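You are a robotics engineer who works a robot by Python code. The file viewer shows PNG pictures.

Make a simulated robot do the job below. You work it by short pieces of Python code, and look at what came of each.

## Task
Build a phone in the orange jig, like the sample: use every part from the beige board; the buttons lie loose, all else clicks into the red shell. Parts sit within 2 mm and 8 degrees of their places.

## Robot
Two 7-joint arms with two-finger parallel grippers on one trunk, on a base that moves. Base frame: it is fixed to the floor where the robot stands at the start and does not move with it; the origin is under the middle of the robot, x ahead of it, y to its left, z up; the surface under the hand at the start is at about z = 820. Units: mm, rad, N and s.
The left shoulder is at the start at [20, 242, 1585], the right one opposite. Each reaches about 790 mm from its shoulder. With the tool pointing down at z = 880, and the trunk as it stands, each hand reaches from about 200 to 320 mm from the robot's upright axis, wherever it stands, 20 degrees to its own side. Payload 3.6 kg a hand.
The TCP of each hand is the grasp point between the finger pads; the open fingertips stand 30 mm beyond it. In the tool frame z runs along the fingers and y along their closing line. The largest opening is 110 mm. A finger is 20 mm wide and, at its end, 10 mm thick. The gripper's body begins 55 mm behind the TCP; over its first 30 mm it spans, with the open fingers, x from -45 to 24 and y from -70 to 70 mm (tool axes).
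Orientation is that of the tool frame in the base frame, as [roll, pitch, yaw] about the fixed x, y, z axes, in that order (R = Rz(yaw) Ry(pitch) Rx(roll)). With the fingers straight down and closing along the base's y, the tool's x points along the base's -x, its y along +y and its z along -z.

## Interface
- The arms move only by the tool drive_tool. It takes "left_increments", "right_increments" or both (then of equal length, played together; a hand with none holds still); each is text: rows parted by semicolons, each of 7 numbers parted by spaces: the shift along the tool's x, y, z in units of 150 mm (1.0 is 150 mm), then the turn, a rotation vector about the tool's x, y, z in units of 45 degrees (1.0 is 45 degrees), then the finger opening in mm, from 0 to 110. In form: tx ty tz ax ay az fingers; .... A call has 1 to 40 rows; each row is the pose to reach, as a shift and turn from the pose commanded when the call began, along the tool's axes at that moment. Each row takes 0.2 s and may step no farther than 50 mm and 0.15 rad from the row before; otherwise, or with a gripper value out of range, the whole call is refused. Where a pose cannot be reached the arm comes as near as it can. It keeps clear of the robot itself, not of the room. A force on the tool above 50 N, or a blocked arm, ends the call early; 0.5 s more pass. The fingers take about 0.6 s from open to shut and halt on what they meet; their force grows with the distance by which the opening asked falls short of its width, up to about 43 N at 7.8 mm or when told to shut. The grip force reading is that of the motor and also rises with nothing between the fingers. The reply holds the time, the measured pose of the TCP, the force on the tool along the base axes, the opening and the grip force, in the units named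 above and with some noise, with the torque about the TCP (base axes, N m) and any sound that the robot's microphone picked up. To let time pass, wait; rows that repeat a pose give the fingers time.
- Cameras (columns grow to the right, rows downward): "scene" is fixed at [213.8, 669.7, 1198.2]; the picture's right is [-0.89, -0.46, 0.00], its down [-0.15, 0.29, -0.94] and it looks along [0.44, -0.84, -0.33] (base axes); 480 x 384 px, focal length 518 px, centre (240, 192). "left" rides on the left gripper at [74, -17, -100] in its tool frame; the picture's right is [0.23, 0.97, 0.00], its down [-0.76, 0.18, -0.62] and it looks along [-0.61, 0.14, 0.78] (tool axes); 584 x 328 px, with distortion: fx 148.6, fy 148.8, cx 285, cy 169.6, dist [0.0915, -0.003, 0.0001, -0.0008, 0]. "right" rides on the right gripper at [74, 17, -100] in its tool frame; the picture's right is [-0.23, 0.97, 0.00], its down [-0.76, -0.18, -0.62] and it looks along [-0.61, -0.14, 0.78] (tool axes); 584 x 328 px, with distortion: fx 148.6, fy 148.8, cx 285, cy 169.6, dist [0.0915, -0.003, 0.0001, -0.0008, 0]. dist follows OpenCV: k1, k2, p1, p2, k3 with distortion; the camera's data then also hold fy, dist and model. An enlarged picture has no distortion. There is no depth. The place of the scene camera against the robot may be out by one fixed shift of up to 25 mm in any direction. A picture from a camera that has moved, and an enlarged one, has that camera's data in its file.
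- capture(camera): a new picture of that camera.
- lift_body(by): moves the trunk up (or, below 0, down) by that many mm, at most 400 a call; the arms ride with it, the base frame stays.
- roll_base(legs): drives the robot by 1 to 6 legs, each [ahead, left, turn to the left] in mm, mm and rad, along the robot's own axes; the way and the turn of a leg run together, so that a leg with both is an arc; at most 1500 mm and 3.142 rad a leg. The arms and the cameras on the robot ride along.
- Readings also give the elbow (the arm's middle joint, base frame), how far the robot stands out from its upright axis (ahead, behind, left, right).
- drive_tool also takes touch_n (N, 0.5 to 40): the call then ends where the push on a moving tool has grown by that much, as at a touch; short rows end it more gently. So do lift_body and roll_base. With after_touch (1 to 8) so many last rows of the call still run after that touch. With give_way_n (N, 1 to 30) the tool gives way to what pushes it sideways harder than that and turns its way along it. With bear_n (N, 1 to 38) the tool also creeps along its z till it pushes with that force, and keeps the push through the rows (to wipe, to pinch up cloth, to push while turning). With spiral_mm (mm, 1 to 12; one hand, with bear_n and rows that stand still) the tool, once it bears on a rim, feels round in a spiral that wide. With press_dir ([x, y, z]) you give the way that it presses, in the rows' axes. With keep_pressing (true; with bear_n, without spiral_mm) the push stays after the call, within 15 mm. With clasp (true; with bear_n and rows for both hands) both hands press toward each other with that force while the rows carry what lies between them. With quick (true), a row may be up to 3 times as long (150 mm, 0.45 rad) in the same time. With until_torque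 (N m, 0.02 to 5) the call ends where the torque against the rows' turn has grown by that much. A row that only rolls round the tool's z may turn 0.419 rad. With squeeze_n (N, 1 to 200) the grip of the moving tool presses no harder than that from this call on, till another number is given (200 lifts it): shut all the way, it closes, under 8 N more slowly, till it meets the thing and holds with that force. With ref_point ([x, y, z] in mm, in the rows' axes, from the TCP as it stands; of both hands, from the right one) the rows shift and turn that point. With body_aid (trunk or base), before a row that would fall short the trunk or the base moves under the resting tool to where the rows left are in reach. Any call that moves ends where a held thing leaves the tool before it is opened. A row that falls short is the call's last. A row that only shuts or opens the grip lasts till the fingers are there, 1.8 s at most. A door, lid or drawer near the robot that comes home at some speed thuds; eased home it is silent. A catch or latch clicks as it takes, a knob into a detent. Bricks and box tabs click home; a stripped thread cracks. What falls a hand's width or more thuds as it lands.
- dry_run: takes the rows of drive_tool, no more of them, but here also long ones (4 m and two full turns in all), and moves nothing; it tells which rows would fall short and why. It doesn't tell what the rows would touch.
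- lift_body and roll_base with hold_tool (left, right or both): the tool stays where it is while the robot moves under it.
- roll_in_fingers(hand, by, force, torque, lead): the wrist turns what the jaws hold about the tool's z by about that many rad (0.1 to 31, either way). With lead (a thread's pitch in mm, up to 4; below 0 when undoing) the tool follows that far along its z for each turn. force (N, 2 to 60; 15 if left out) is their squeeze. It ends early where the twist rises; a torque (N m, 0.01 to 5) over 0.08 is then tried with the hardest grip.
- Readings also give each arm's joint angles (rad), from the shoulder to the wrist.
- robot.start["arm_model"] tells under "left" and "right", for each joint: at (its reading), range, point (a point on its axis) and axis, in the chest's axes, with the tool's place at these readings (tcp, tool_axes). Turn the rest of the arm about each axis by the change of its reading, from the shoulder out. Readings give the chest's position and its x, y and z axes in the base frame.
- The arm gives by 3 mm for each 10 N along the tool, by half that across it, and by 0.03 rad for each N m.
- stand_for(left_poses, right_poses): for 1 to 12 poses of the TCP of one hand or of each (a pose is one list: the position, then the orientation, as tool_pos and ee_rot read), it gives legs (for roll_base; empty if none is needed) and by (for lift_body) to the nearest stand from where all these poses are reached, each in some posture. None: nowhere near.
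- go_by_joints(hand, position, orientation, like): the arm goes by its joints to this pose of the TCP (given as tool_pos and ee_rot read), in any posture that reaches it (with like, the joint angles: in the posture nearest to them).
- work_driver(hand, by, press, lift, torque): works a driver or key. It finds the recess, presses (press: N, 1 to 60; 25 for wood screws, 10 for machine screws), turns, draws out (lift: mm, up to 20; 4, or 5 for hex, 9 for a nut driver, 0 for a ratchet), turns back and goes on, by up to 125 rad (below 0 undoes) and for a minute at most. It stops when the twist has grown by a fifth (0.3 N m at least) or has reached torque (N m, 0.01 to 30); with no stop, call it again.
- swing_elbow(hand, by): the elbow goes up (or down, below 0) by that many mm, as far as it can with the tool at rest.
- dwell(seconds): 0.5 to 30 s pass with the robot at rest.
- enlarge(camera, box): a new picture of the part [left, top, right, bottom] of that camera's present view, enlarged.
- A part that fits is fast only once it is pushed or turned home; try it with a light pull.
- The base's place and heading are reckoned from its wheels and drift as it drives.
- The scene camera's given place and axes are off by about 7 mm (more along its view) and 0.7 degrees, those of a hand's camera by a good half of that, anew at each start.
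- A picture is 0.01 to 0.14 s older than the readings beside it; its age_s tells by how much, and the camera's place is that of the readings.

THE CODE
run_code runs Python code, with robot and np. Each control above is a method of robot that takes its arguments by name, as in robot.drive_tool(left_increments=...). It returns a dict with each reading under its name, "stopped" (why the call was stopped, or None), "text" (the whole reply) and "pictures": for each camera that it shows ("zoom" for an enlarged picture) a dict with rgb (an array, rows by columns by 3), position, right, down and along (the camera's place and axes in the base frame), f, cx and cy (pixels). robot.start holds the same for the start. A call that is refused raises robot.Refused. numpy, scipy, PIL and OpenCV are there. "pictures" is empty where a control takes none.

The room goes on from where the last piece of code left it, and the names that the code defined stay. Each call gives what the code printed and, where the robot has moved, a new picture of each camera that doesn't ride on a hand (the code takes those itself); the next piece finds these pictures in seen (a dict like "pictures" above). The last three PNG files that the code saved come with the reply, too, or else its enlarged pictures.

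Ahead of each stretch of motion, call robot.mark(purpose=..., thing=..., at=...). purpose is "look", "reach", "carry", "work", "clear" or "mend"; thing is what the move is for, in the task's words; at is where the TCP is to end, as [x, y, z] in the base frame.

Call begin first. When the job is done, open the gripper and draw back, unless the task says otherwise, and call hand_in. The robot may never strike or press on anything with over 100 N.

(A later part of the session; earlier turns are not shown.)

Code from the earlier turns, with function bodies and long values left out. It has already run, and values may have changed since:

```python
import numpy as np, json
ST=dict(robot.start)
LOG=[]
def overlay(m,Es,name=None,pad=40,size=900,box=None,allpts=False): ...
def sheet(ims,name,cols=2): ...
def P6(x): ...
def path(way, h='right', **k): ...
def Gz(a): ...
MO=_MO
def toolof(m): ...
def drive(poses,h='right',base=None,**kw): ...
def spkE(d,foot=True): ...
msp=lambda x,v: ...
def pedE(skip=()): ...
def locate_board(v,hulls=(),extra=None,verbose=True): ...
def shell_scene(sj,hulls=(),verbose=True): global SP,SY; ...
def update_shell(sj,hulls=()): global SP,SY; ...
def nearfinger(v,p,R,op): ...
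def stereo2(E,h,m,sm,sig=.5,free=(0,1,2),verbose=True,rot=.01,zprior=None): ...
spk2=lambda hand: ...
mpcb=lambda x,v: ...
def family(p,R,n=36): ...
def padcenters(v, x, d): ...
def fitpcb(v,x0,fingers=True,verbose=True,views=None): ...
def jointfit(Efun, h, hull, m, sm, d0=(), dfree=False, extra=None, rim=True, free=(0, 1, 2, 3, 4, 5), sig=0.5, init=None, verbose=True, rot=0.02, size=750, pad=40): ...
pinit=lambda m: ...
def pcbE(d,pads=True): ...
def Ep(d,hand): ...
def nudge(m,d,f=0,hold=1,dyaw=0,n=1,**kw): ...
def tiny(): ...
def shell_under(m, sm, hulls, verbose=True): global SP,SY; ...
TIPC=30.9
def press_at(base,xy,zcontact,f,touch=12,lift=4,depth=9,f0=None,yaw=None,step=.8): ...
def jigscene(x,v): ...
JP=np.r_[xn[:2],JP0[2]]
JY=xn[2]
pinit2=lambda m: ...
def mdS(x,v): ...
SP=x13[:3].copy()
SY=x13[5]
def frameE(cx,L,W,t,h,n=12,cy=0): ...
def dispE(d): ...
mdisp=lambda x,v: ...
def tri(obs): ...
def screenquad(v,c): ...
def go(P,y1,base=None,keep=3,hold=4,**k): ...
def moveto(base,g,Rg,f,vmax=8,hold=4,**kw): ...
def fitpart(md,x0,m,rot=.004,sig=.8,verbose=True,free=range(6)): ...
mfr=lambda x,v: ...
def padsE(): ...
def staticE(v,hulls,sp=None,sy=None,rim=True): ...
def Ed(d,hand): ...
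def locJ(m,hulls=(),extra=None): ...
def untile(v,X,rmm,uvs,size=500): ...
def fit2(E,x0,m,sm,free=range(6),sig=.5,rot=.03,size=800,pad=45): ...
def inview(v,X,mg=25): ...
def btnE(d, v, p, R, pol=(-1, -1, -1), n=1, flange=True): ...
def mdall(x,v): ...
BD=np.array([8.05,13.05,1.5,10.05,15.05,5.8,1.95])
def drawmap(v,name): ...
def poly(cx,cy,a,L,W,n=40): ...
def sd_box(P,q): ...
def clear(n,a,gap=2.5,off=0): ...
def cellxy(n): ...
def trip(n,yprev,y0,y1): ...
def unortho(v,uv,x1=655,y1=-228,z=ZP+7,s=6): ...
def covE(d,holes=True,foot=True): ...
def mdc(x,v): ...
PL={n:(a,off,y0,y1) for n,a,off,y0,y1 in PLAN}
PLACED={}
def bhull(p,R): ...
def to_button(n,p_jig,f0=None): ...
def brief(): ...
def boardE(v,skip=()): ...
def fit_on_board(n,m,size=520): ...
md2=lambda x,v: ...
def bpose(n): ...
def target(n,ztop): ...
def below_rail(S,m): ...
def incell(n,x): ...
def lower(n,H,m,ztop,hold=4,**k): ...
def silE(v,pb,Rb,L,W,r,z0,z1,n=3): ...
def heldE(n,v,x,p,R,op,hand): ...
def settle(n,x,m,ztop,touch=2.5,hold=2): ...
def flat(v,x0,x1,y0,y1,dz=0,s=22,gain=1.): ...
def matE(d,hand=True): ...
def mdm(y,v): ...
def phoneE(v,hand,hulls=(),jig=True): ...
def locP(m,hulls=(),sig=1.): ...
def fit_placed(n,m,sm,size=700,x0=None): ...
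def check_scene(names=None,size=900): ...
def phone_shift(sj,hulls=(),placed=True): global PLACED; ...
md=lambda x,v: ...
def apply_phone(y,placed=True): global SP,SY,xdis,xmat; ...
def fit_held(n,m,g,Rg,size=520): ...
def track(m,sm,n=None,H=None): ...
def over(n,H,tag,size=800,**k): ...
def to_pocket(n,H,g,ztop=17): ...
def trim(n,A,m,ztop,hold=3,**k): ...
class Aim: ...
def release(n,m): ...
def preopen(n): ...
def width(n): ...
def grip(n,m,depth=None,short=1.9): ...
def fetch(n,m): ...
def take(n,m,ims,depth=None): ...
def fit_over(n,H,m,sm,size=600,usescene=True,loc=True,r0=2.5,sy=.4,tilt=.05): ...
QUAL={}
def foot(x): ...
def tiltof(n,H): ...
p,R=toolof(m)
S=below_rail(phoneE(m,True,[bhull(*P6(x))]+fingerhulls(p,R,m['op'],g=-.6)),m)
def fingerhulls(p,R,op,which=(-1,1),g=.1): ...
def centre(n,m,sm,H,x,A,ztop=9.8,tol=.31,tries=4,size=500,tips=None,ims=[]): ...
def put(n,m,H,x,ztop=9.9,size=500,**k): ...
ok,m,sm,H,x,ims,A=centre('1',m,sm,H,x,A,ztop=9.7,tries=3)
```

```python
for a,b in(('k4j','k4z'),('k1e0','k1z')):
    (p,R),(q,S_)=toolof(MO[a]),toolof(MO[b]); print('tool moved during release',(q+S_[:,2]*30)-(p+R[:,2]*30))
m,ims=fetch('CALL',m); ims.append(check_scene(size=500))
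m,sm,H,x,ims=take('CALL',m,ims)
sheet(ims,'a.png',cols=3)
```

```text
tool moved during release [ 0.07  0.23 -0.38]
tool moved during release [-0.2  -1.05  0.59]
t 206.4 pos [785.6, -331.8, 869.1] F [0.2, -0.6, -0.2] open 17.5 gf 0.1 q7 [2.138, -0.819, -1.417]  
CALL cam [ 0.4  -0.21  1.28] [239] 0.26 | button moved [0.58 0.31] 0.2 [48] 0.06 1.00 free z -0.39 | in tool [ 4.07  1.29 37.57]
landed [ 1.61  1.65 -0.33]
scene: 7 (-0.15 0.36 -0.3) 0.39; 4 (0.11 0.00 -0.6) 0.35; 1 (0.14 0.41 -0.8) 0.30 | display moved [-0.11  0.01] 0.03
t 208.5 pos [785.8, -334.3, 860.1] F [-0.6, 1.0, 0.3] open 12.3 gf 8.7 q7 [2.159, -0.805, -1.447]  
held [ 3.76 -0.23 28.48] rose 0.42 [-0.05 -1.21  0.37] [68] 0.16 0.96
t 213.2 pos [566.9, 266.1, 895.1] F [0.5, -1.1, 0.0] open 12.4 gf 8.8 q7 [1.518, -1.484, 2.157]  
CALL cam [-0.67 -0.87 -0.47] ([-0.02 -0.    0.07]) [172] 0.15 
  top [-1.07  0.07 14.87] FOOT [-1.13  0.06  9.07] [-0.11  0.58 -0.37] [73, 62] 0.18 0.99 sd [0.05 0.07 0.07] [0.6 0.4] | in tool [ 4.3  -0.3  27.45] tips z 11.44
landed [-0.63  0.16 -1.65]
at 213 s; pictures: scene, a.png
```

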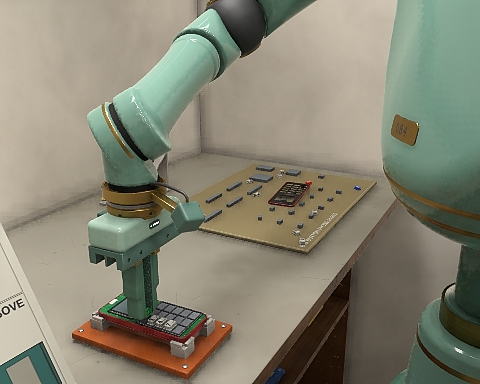

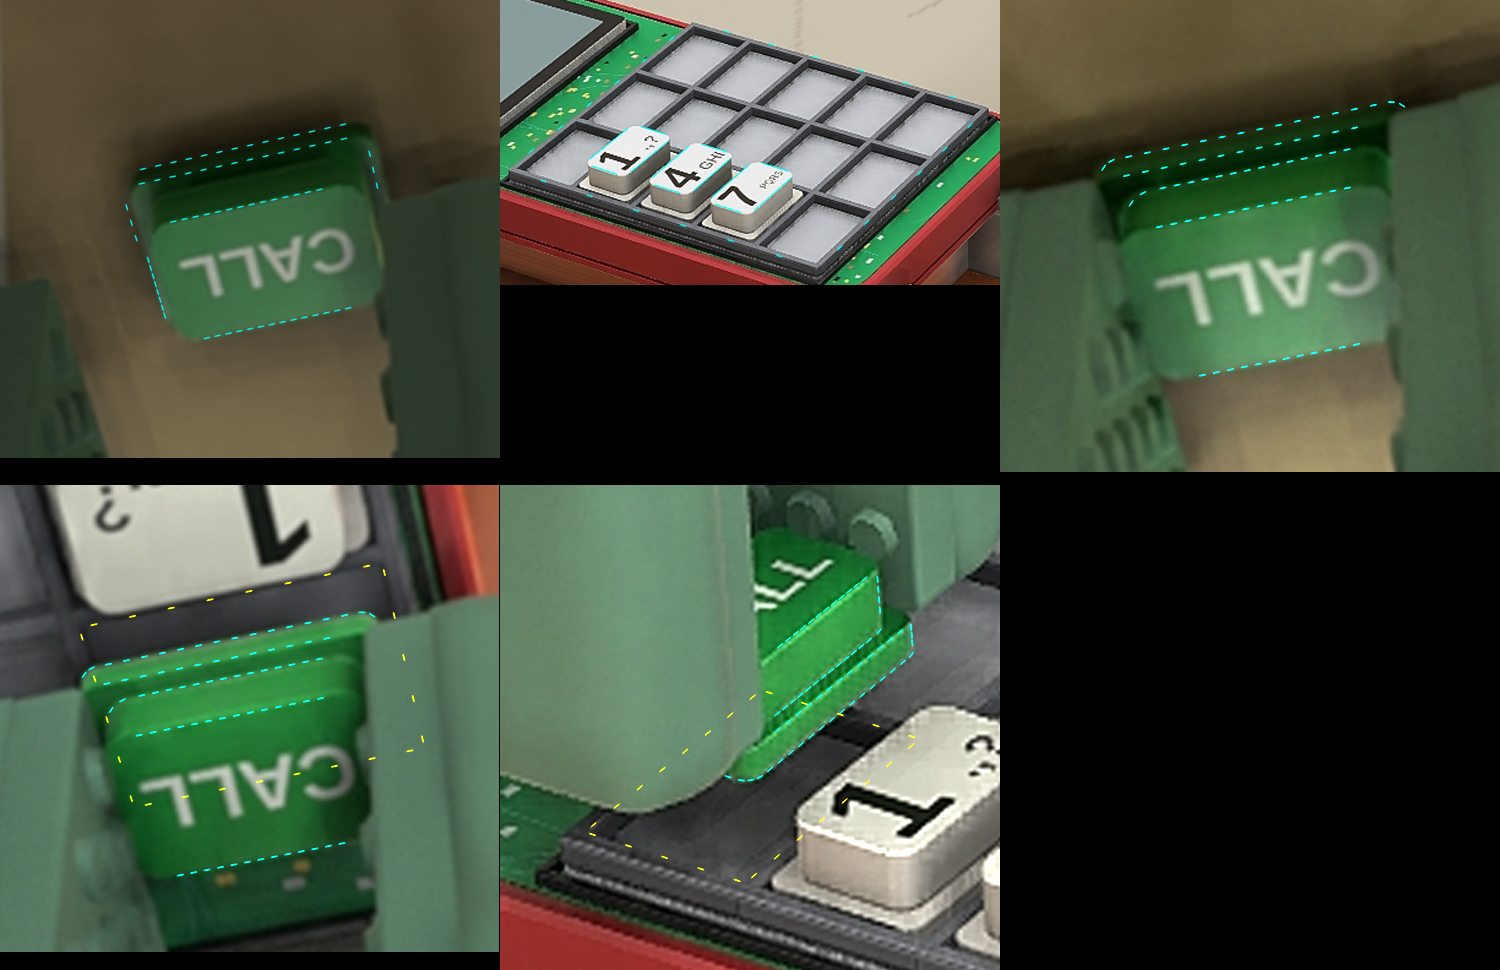

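```python
ok,m,sm,H,x,ims,A=put('CALL',m,H,x)
sheet(ims,'a.png')
```

```text
t 214.7 pos [568.4, 265.0, 891.0] F [0.2, 0.3, 0.9] open 12.4 gf 8.5 q7 [1.511, -1.473, 2.152]  
CALL cam [-0.49  0.08 -0.14] ([-0.04  0.01  0.1 ]) [175] 0.18 
  top [-0.11 -0.13 10.66] FOOT [-0.12 -0.08  4.86] [ 0.52  0.18 -0.41] [71, 51] 0.15 1.00 sd [0.07 0.08 0.1 ] [0.6 0.5] | in tool [ 4.35 -0.39 27.37] tips z 7.14
t 215.5 pos [567.3, 265.4, 890.9] F [0.1, 0.6, -0.3] open 17.4 gf 0.1 q7 [1.51, -1.473, 2.154]  
CALL placed: in cell [ 0.32 -0.3   6.75] [ 0.17 -3.07 -0.22] [68, 38] 0.21 0.99 sd [0.05 0.03 0.07]
at 216 s; pictures: scene, a.png
```

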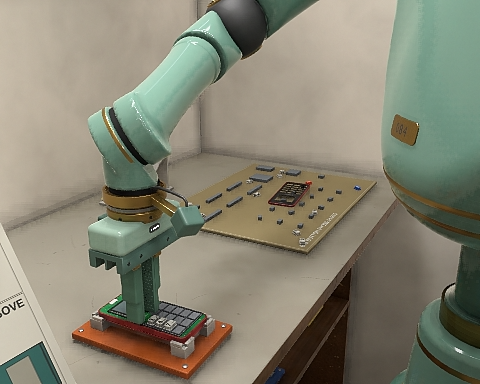

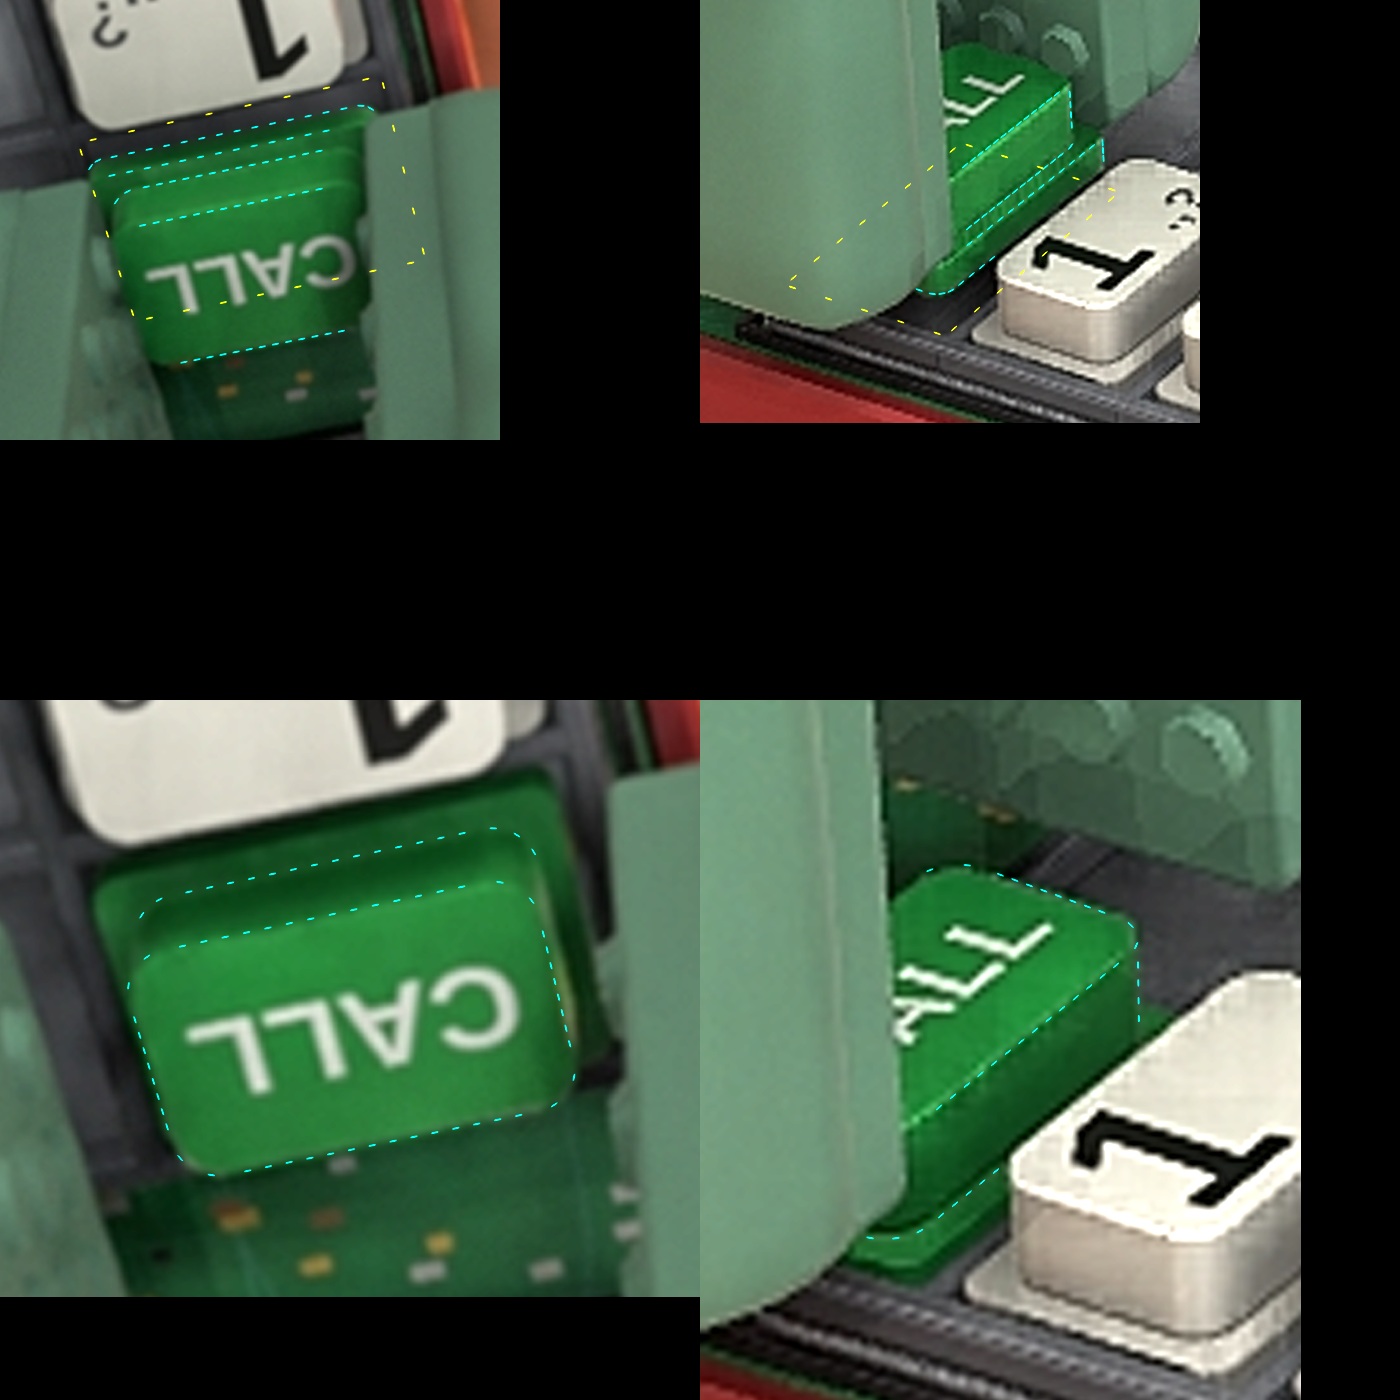

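```python
PL['*']=(180,2.8,342,181)
m,ims=fetch('*',m); ims.append(check_scene(size=500))
print('clearance',clear('*',180,2.25,2.8))
m,sm,H,x,ims=take('*',m,ims)
sheet(ims,'a.png',cols=3)
```

```text
t 221.8 pos [681.5, -271.2, 870.2] F [-0.2, 0.3, -0.1] open 17.4 gf 0.1 q7 [1.504, -0.653, -1.735]  
* cam [ 0.12  0.55 -0.73] [278] 0.19 | button moved [-0.16  0.1 ] -0.2 [54] 0.07 0.94 free z 0.06 | in tool [-2.53 -0.87 37.52]
landed [-0.39 -0.67 -0.4 ]
scene: 7 (-0.14 0.35 -0.3) 0.39; 4 (0.11 -0.00 -0.6) 0.36; 1 (0.16 0.41 -1.0) 0.33; CALL (0.22 -0.07 -0.4) 0.10 | display moved [-0.11  0.01] 0.03
clearance 0.5527893995948361
t 223.8 pos [681.6, -268.9, 862.3] F [0.9, 1.9, -0.7] open 12.9 gf 5.3 q7 [1.464, -0.625, -1.707]  
held [-2.63 -0.22 28.01] rose 0.89 [-0.06  0.01  0.47] [56] 0.04 1.00
t 229.9 pos [512.5, 263.5, 895.1] F [0.6, -0.4, 0.1] open 12.8 gf 5.3 q7 [1.449, -1.576, 2.344]  
* cam [ 0.04 -0.62  0.51] ([-0.19  0.05  0.24]) [44] 0.16 
  top [-0.97 -0.64 15.04] FOOT [-1.08 -0.55  9.24] [0.83 1.12 0.09] [64, 6] 0.13 1.00 sd [0.15 0.11 0.27] [0.7 0.4] | in tool [-2.93 -0.27 28.34] tips z 12.47
landed [-1.31 -0.74 -0.14]
at 230 s; pictures: scene, a.png
```

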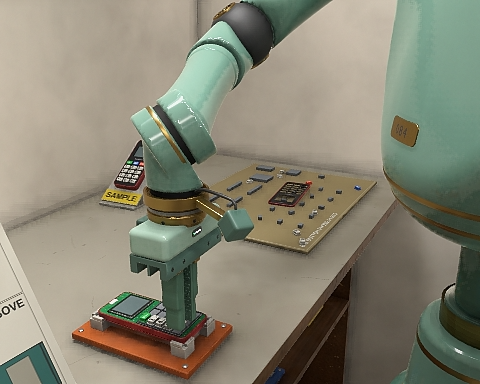

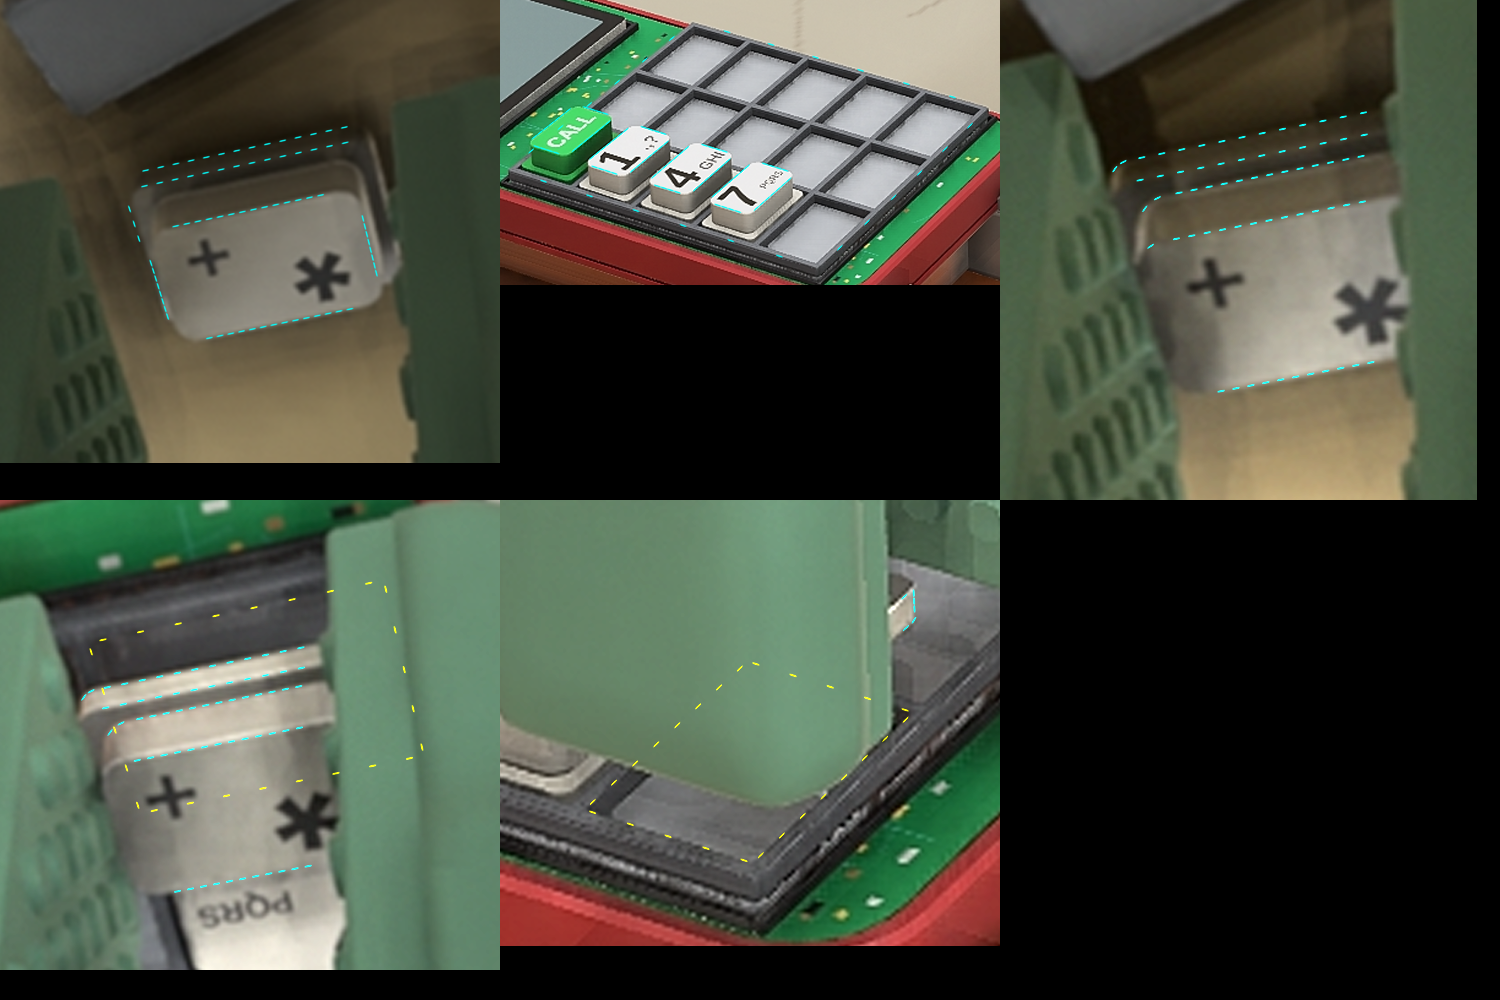

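```python
p,R=toolof(m); S=below_rail(phoneE(m,True,[bhull(*P6(x))]+fingerhulls(p,R,m['op'],g=-.6)),m)
overlay(m,S,'a.png',size=1300,pad=10)
sheet([flat(m,-36,4,-28,12,s=22,gain=1.7),flat(m,-40,0,-5,35,s=22,gain=1.7)],'b.png')
```

```text
at 230 s; pictures: a.png, b.png
```

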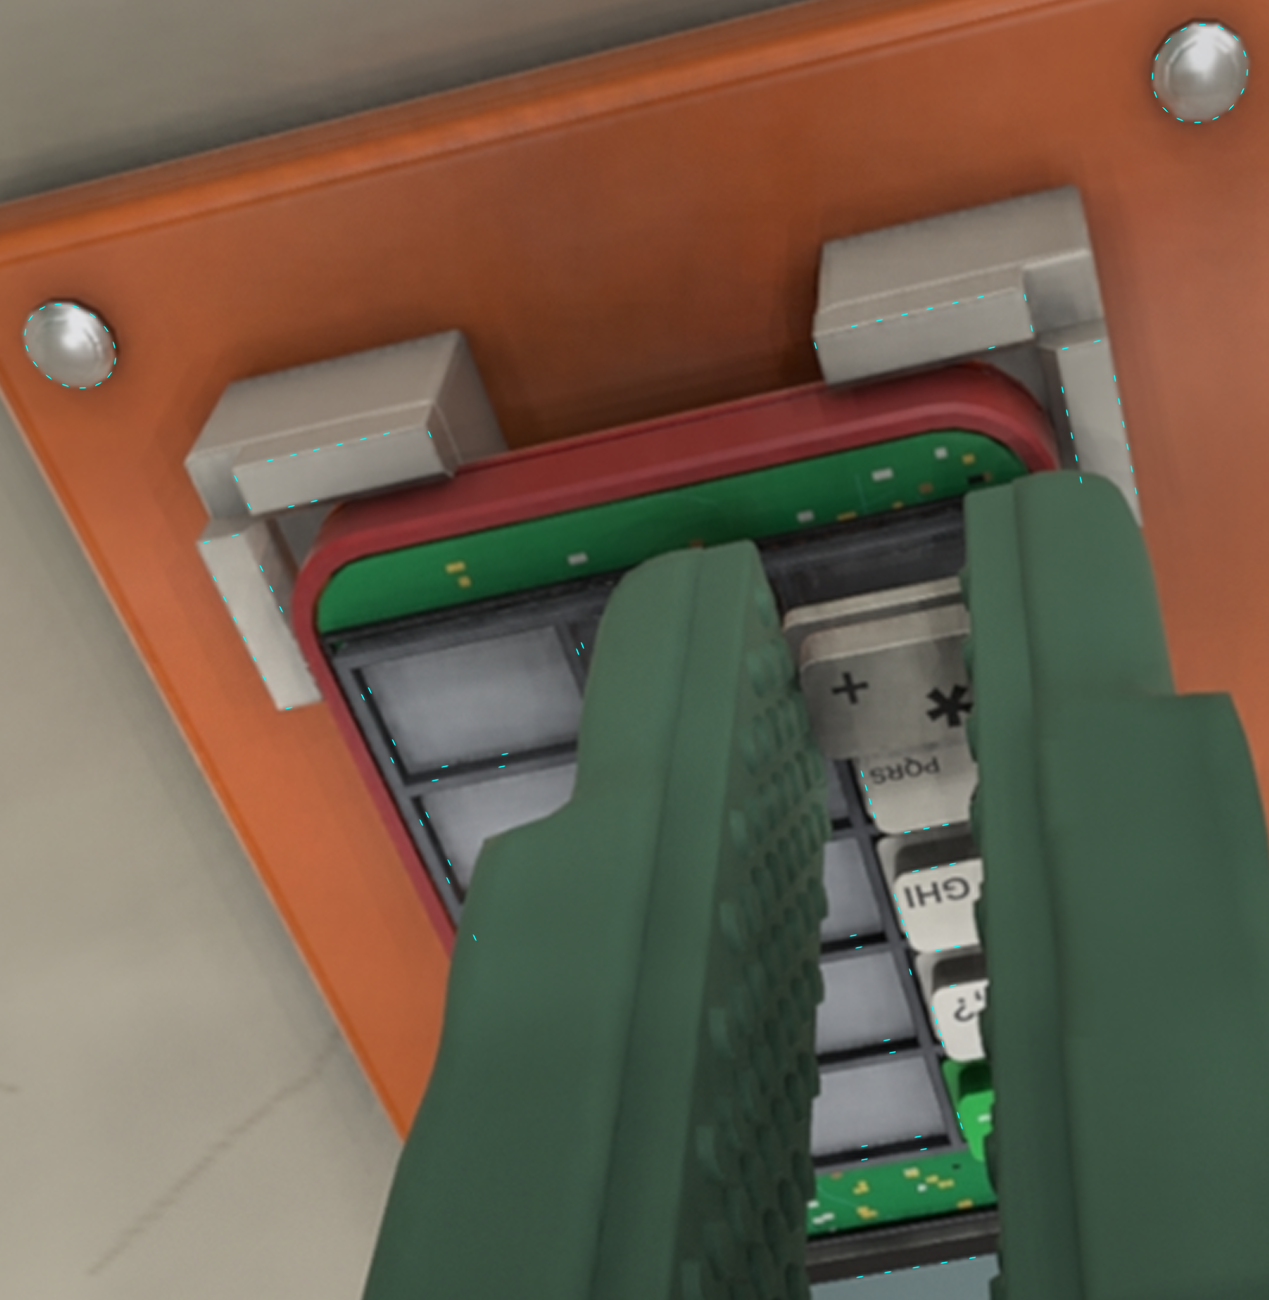

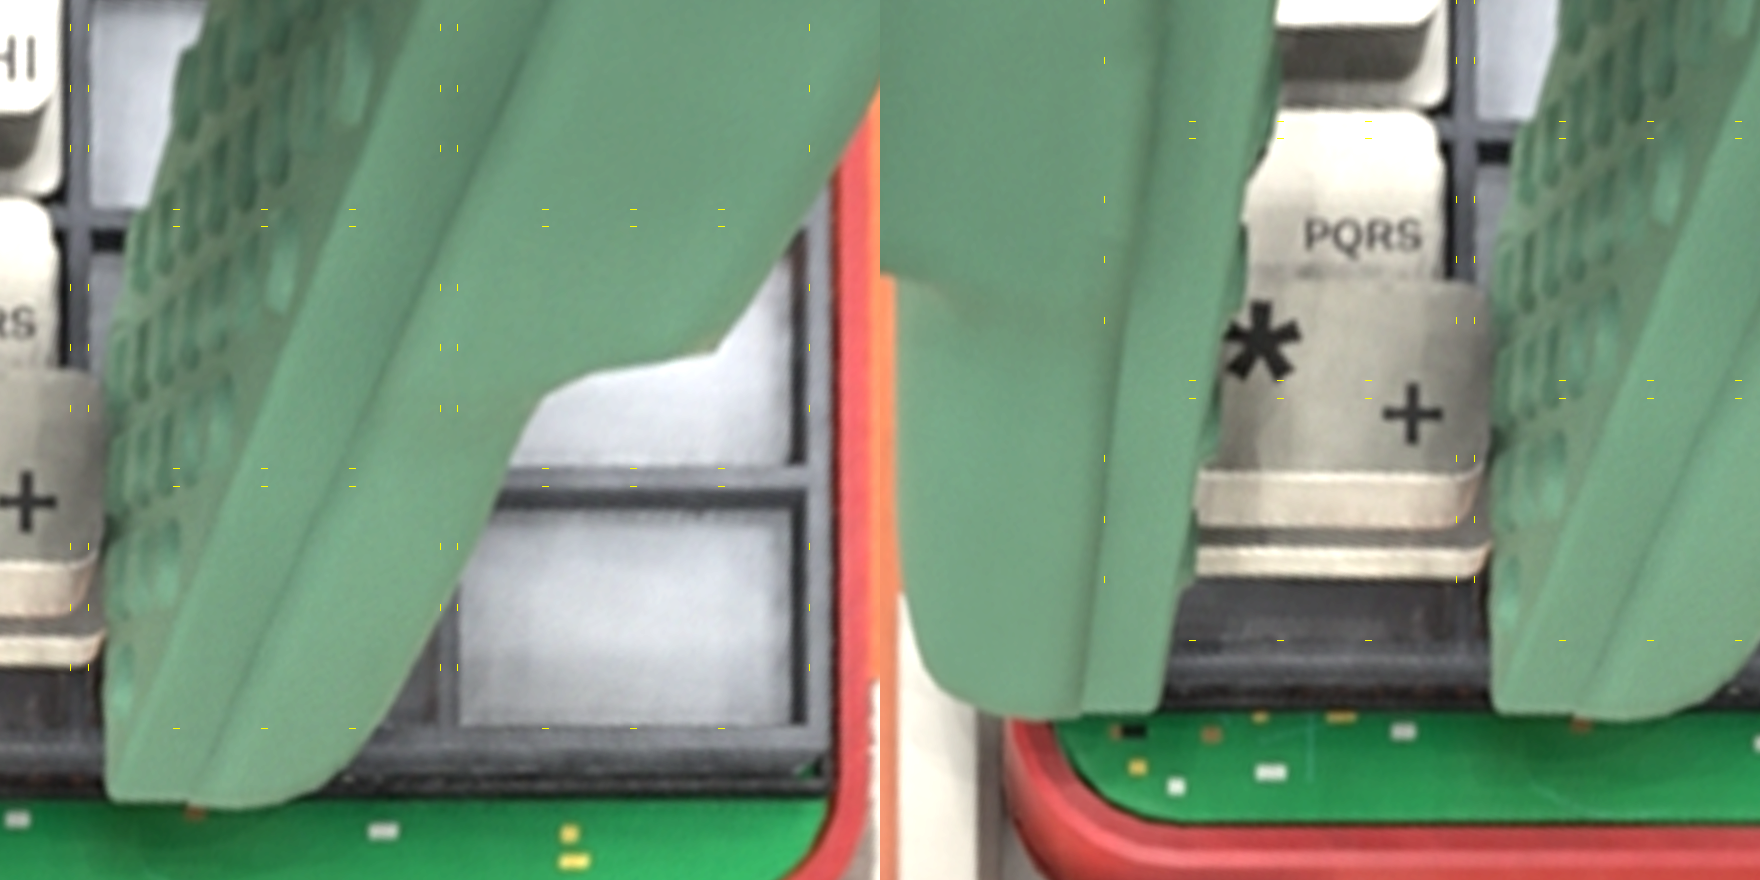

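```python
ok,m,sm,H,x,ims,A=put('*',m,H,x,ztop=9.7,tol=.28)
sheet(ims,'a.png')
```

```text
t 231.4 pos [513.1, 263.9, 891.6] F [0.3, 0.0, -0.1] open 12.8 gf 5.6 q7 [1.456, -1.571, 2.321]  
* cam [-0.4  -0.39 -0.82] ([-0.13  0.03  0.16]) [54] 0.19 
  top [0.09 0.09 9.93] FOOT [-0.05  0.1   4.13] [0.16 1.34 0.05] [65, 6] 0.12 1.00 sd [0.11 0.11 0.19] [0.7 0.4] | in tool [-2.87 -0.3  28.17] tips z 7.20
t 232.2 pos [513.2, 264.1, 891.2] F [-1.2, -0.7, 0.1] open 17.3 gf 0.0 q7 [1.456, -1.571, 2.32]  
* placed: in cell [0.29 0.02 6.85] [ 0.05  0.91 -0.31] [65, 7] 0.21 0.99 sd [0.09 0.04 0.15]
at 232 s; pictures: scene, a.png
```

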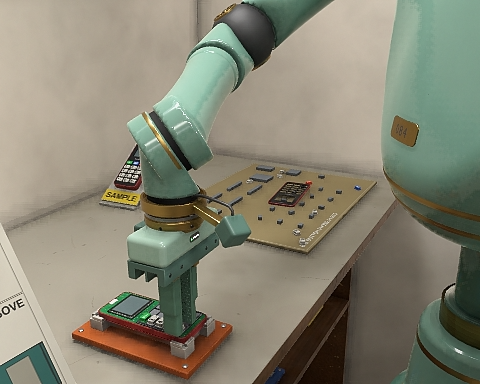

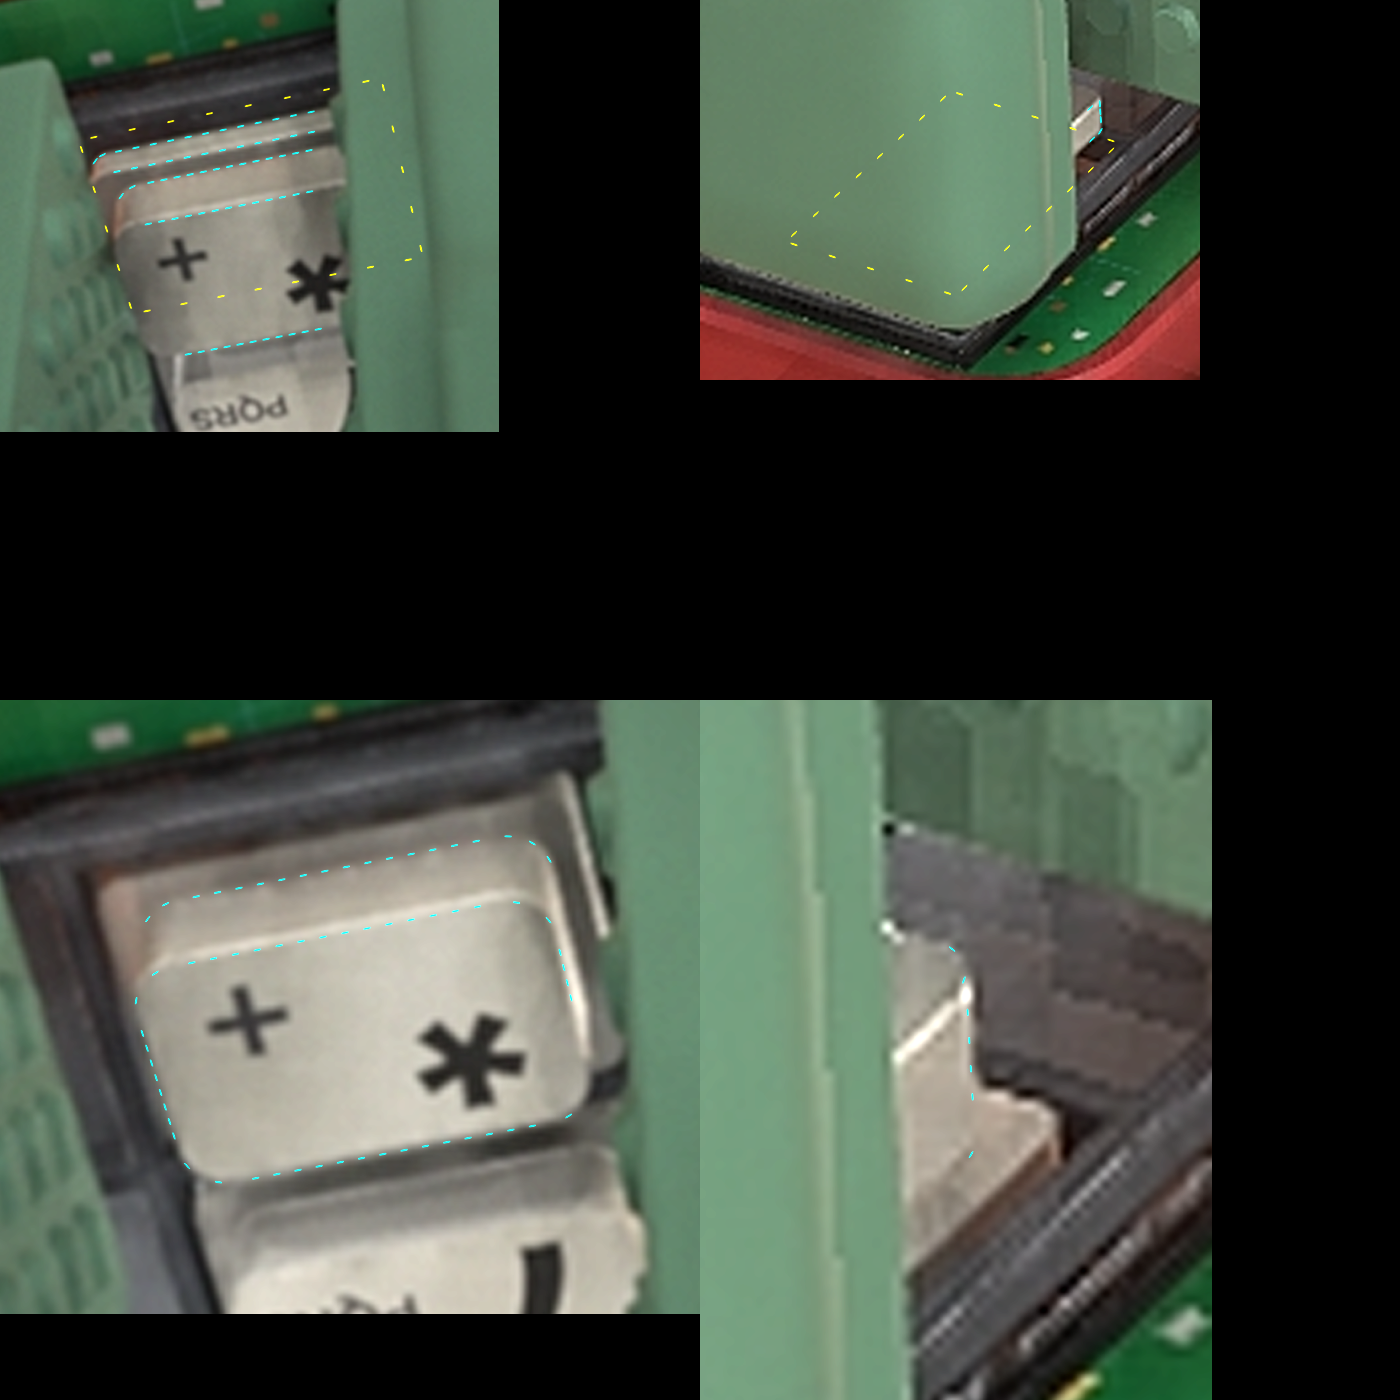

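```python
m,ims=fetch('5',m); ims.append(check_scene(size=500))
m,sm,H,x,ims=take('5',m,ims)
sheet(ims,'a.png',cols=3)
```

```text
t 235.9 pos [522.3, -115.1, 868.4] F [0.4, 0.3, 0.3] open 12.3 gf 0.0 q7 [0.86, -1.143, 2.88]  
5 cam [-0.26  0.43 -0.83] [9] 0.19 | button moved [ 0.05 -0.52] -0.4 [39] 0.28 0.95 free z -0.83 | in tool [-2.69 -0.8  35.24]
landed [-0.27  0.71 -2.65]
scene: 7 (-0.11 0.35 -0.3) 0.34; 4 (0.11 -0.00 -0.5) 0.35; 1 (0.16 0.41 -1.0) 0.33; CALL (0.22 -0.06 -0.4) 0.10; * (0.09 0.15 -0.2) 0.38 | display moved [-0.11  0.01] 0.03
t 237.6 pos [522.7, -116.1, 862.1] F [0.5, 0.0, 1.6] open 7.6 gf 9.2 q7 [0.841, -1.145, 2.904]  
held [-1.54 -0.18 27.61] rose 1.29 [ 0.04  1.76 -0.09] [34] 0.23 0.97
t 242.9 pos [539.8, 245.7, 897.8] F [0.2, 0.2, -0.8] open 7.6 gf 9.7 q7 [1.513, -1.473, 0.726]  
5 cam [ 0.36 -0.75 -0.07] ([-0.02  0.    0.01]) [115] 0.10 
  top [-1.28 -0.64 18.  ] FOOT [-1.3  -0.74 12.2 ] [-1.05  0.17  0.18] [34, 43] 0.16 0.98 sd [0.05 0.02 0.03] [0.4 0.6] | in tool [-1.47 -0.19 27.64] tips z 14.74
landed [-1.05 -0.68  2.52]
at 243 s; pictures: scene, a.png
```

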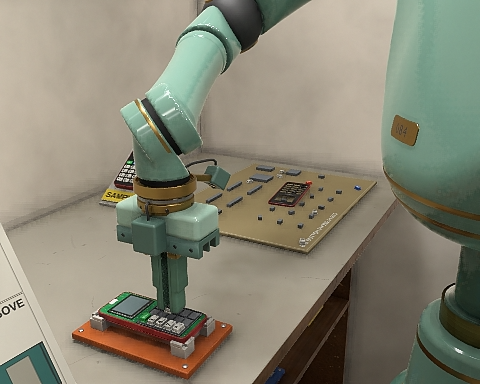

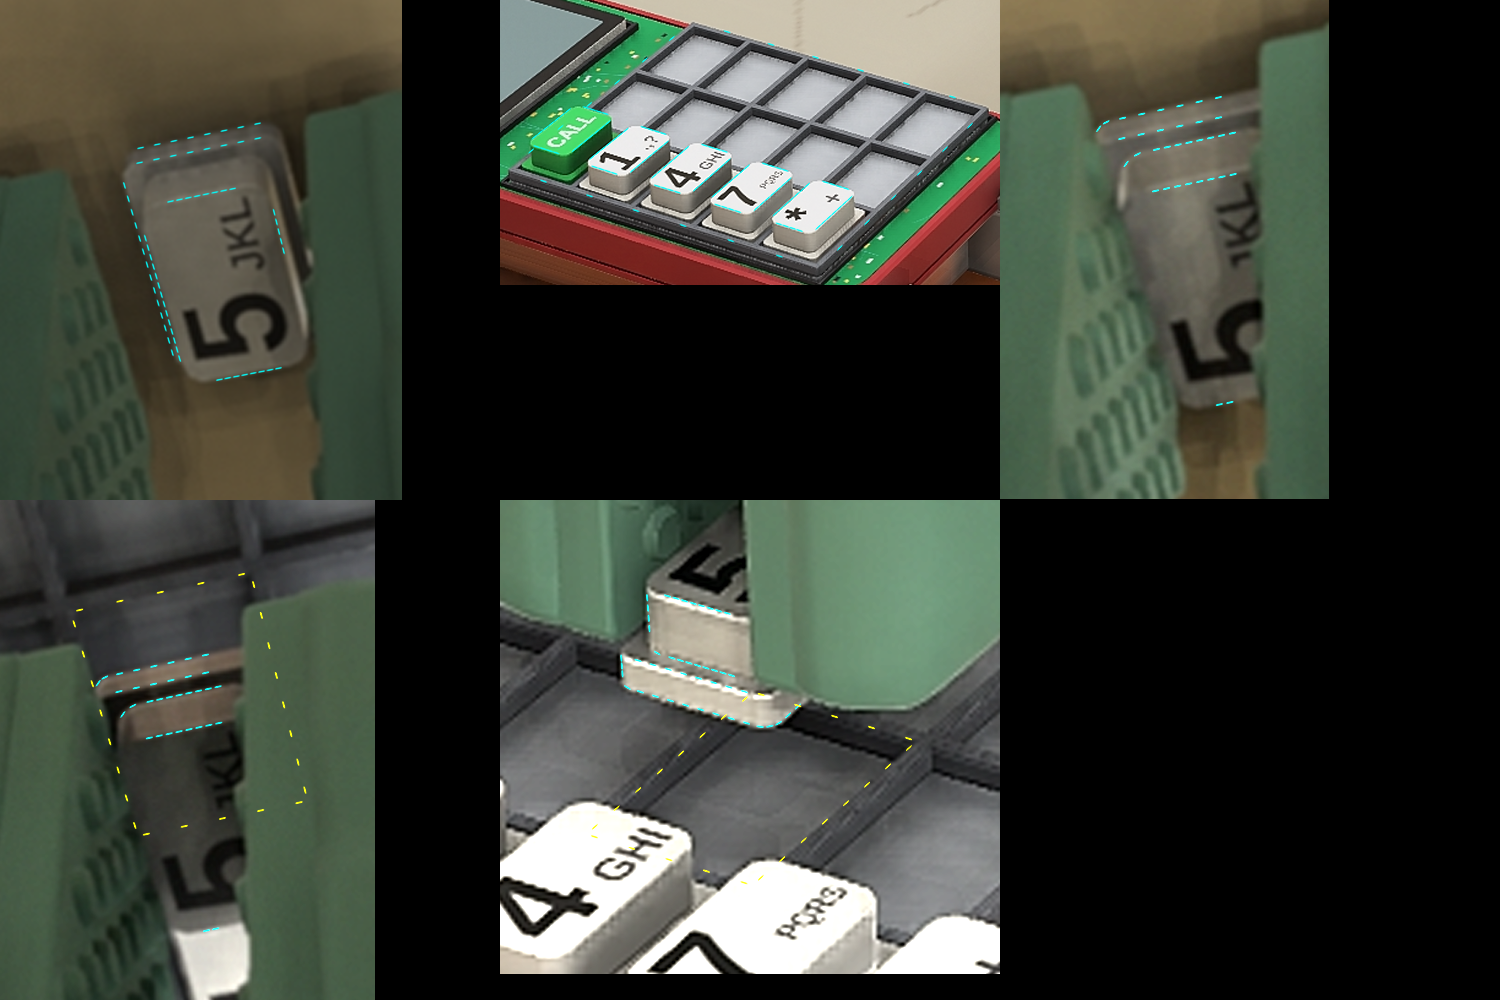

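```python
ok,m,sm,H,x,ims,A=put('5',m,H,x,ztop=9.7,tol=.28)
sheet(ims,'a.png')
```

```text
t 244.6 pos [540.2, 247.0, 891.3] F [0.0, -0.5, -0.6] open 7.6 gf 9.0 q7 [1.494, -1.461, 0.714]  
5 cam [ 0.43 -0.73 -0.77] ([-0.02  0.    0.02]) [119] 0.11 
  top [-0.01  0.4   9.8 ] FOOT [-0.04  0.32  4.  ] [-0.77  0.25  0.21] [34, 34] 0.25 0.96 sd [0.06 0.02 0.04] [0.4 0.9] | in tool [-1.49 -0.24 27.65] tips z 6.54
trim [ 0.05 -0.24 -0.55]
t 245.5 pos [539.5, 245.5, 890.2] F [0.1, 0.0, 0.2] open 7.6 gf 9.4 q7 [1.492, -1.461, 0.716]  
5 cam [ 1.17 -0.08 -0.33] ([-0.01 -0.    0.01]) [112] 0.09 
  top [-0.24 -0.46  9.08] FOOT [-0.21 -0.54  3.28] [-0.82 -0.34  0.14] [34, 33] 0.22 0.96 sd [0.08 0.03 0.04] [0.5 0.9] | in tool [-1.49 -0.18 27.65] tips z 5.83
trim [0.07 0.36 0.48]
t 246.5 pos [539.7, 246.0, 890.6] F [0.4, 0.3, 0.5] open 7.6 gf 9.3 q7 [1.492, -1.461, 0.716]  
5 cam [ 1.23 -0.12 -0.24] ([-0.03  0.    0.02]) [115] 0.11 
  top [ 0.07 -0.01  9.55] FOOT [ 0.06 -0.1   3.75] [-0.89  0.16  0.22] [34, 34] 0.23 0.95 sd [0.06 0.02 0.04] [0.4 0.8] | in tool [-1.51 -0.23 27.68] tips z 6.32
t 247.0 pos [541.5, 245.9, 889.8] F [0.4, 0.1, 0.7] open 12.2 gf 0.0 q7 [1.492, -1.461, 0.712]  
5 placed: in cell [0.18 0.19 6.71] [-0.68  0.19 -0.4 ] [50, 31] 0.14 0.96 sd [0.03 0.03 0.05]
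at 247 s; pictures: scene, a.png
```

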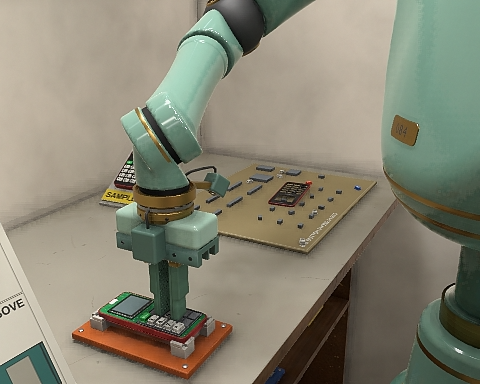

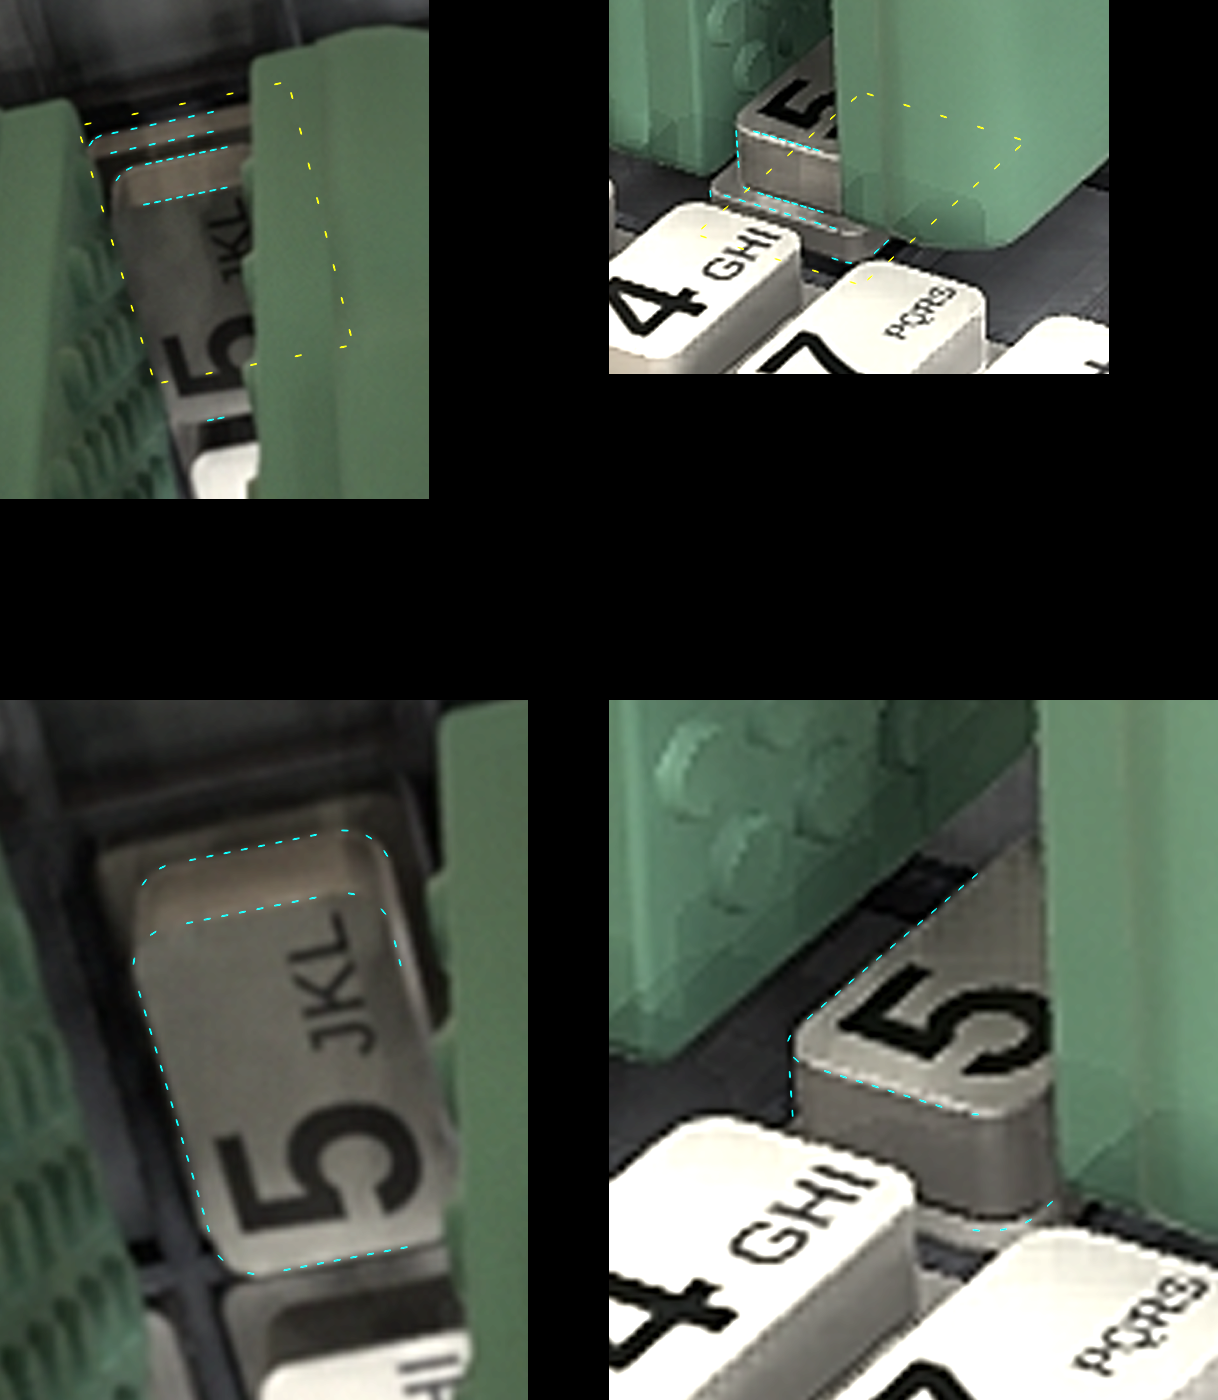

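```python
_go=go
def go(*a,**k):
    ok=_go(*a,**k); assert ok,'path not in reach'; assert not ST['stopped'],ST['stopped']; return ok
m,ims=fetch('0',m); ims.append(check_scene(size=500)); print(ST['right_ee_rot'],ST['right_elbow'])
m,sm,H,x,ims=take('0',m,ims)
sheet(ims,'a.png',cols=3)
```

```text
t 252.9 pos [499.1, -83.8, 871.2] F [0.4, -0.1, -0.8] open 12.2 gf 0.1 q7 [0.923, -1.677, 2.976]  
0 cam [ 0.38  0.45 -0.27] [6] 0.16 | button moved [-0.   -0.13] -1.3 [45] 0.31 1.00 free z 1.99 | in tool [-2.37 -0.57 37.95]
landed [0.07 0.91 0.05]
scene: 7 (-0.11 0.35 -0.2) 0.34; 4 (0.11 -0.01 -0.5) 0.36; 1 (0.15 0.41 -1.0) 0.32; CALL (0.22 -0.06 -0.4) 0.10; * (0.09 0.16 -0.2) 0.38; 5 (-0.07 0.23 0.3) 0.20 | display moved [-0.11  0.01] 0.03
[-3.141, 0.001, 2.053] [435.7, -356.8, 1137.7]
t 255.0 pos [499.3, -84.1, 860.9] F [0.0, 0.2, 0.2] open 6.9 gf 34.2 q7 [0.89, -1.707, 2.887]  
held [-1.44 -0.21 27.57] rose 1.33 [ 0.03 -2.83 -0.05] [28] 0.11 0.97
t 261.1 pos [518.8, 244.9, 896.0] F [-0.4, -0.2, -0.2] open 6.8 gf 34.2 q7 [1.175, -1.983, 0.665]  
0 cam [ 0.05 -0.62  0.02] ([-0.08  0.02  0.05]) [165] 0.18 
  top [ 1.3  -1.03 16.08] FOOT [ 1.62 -1.09 10.29] [-0.58 -3.14 -0.1 ] [30, 46] 0.20 0.99 sd [0.05 0.02 0.03] [0.4 0.7] | in tool [-1.42 -0.13 27.41] tips z 12.60
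landed [ 1.48 -0.89  0.42]
at 261 s; pictures: scene, a.png
```

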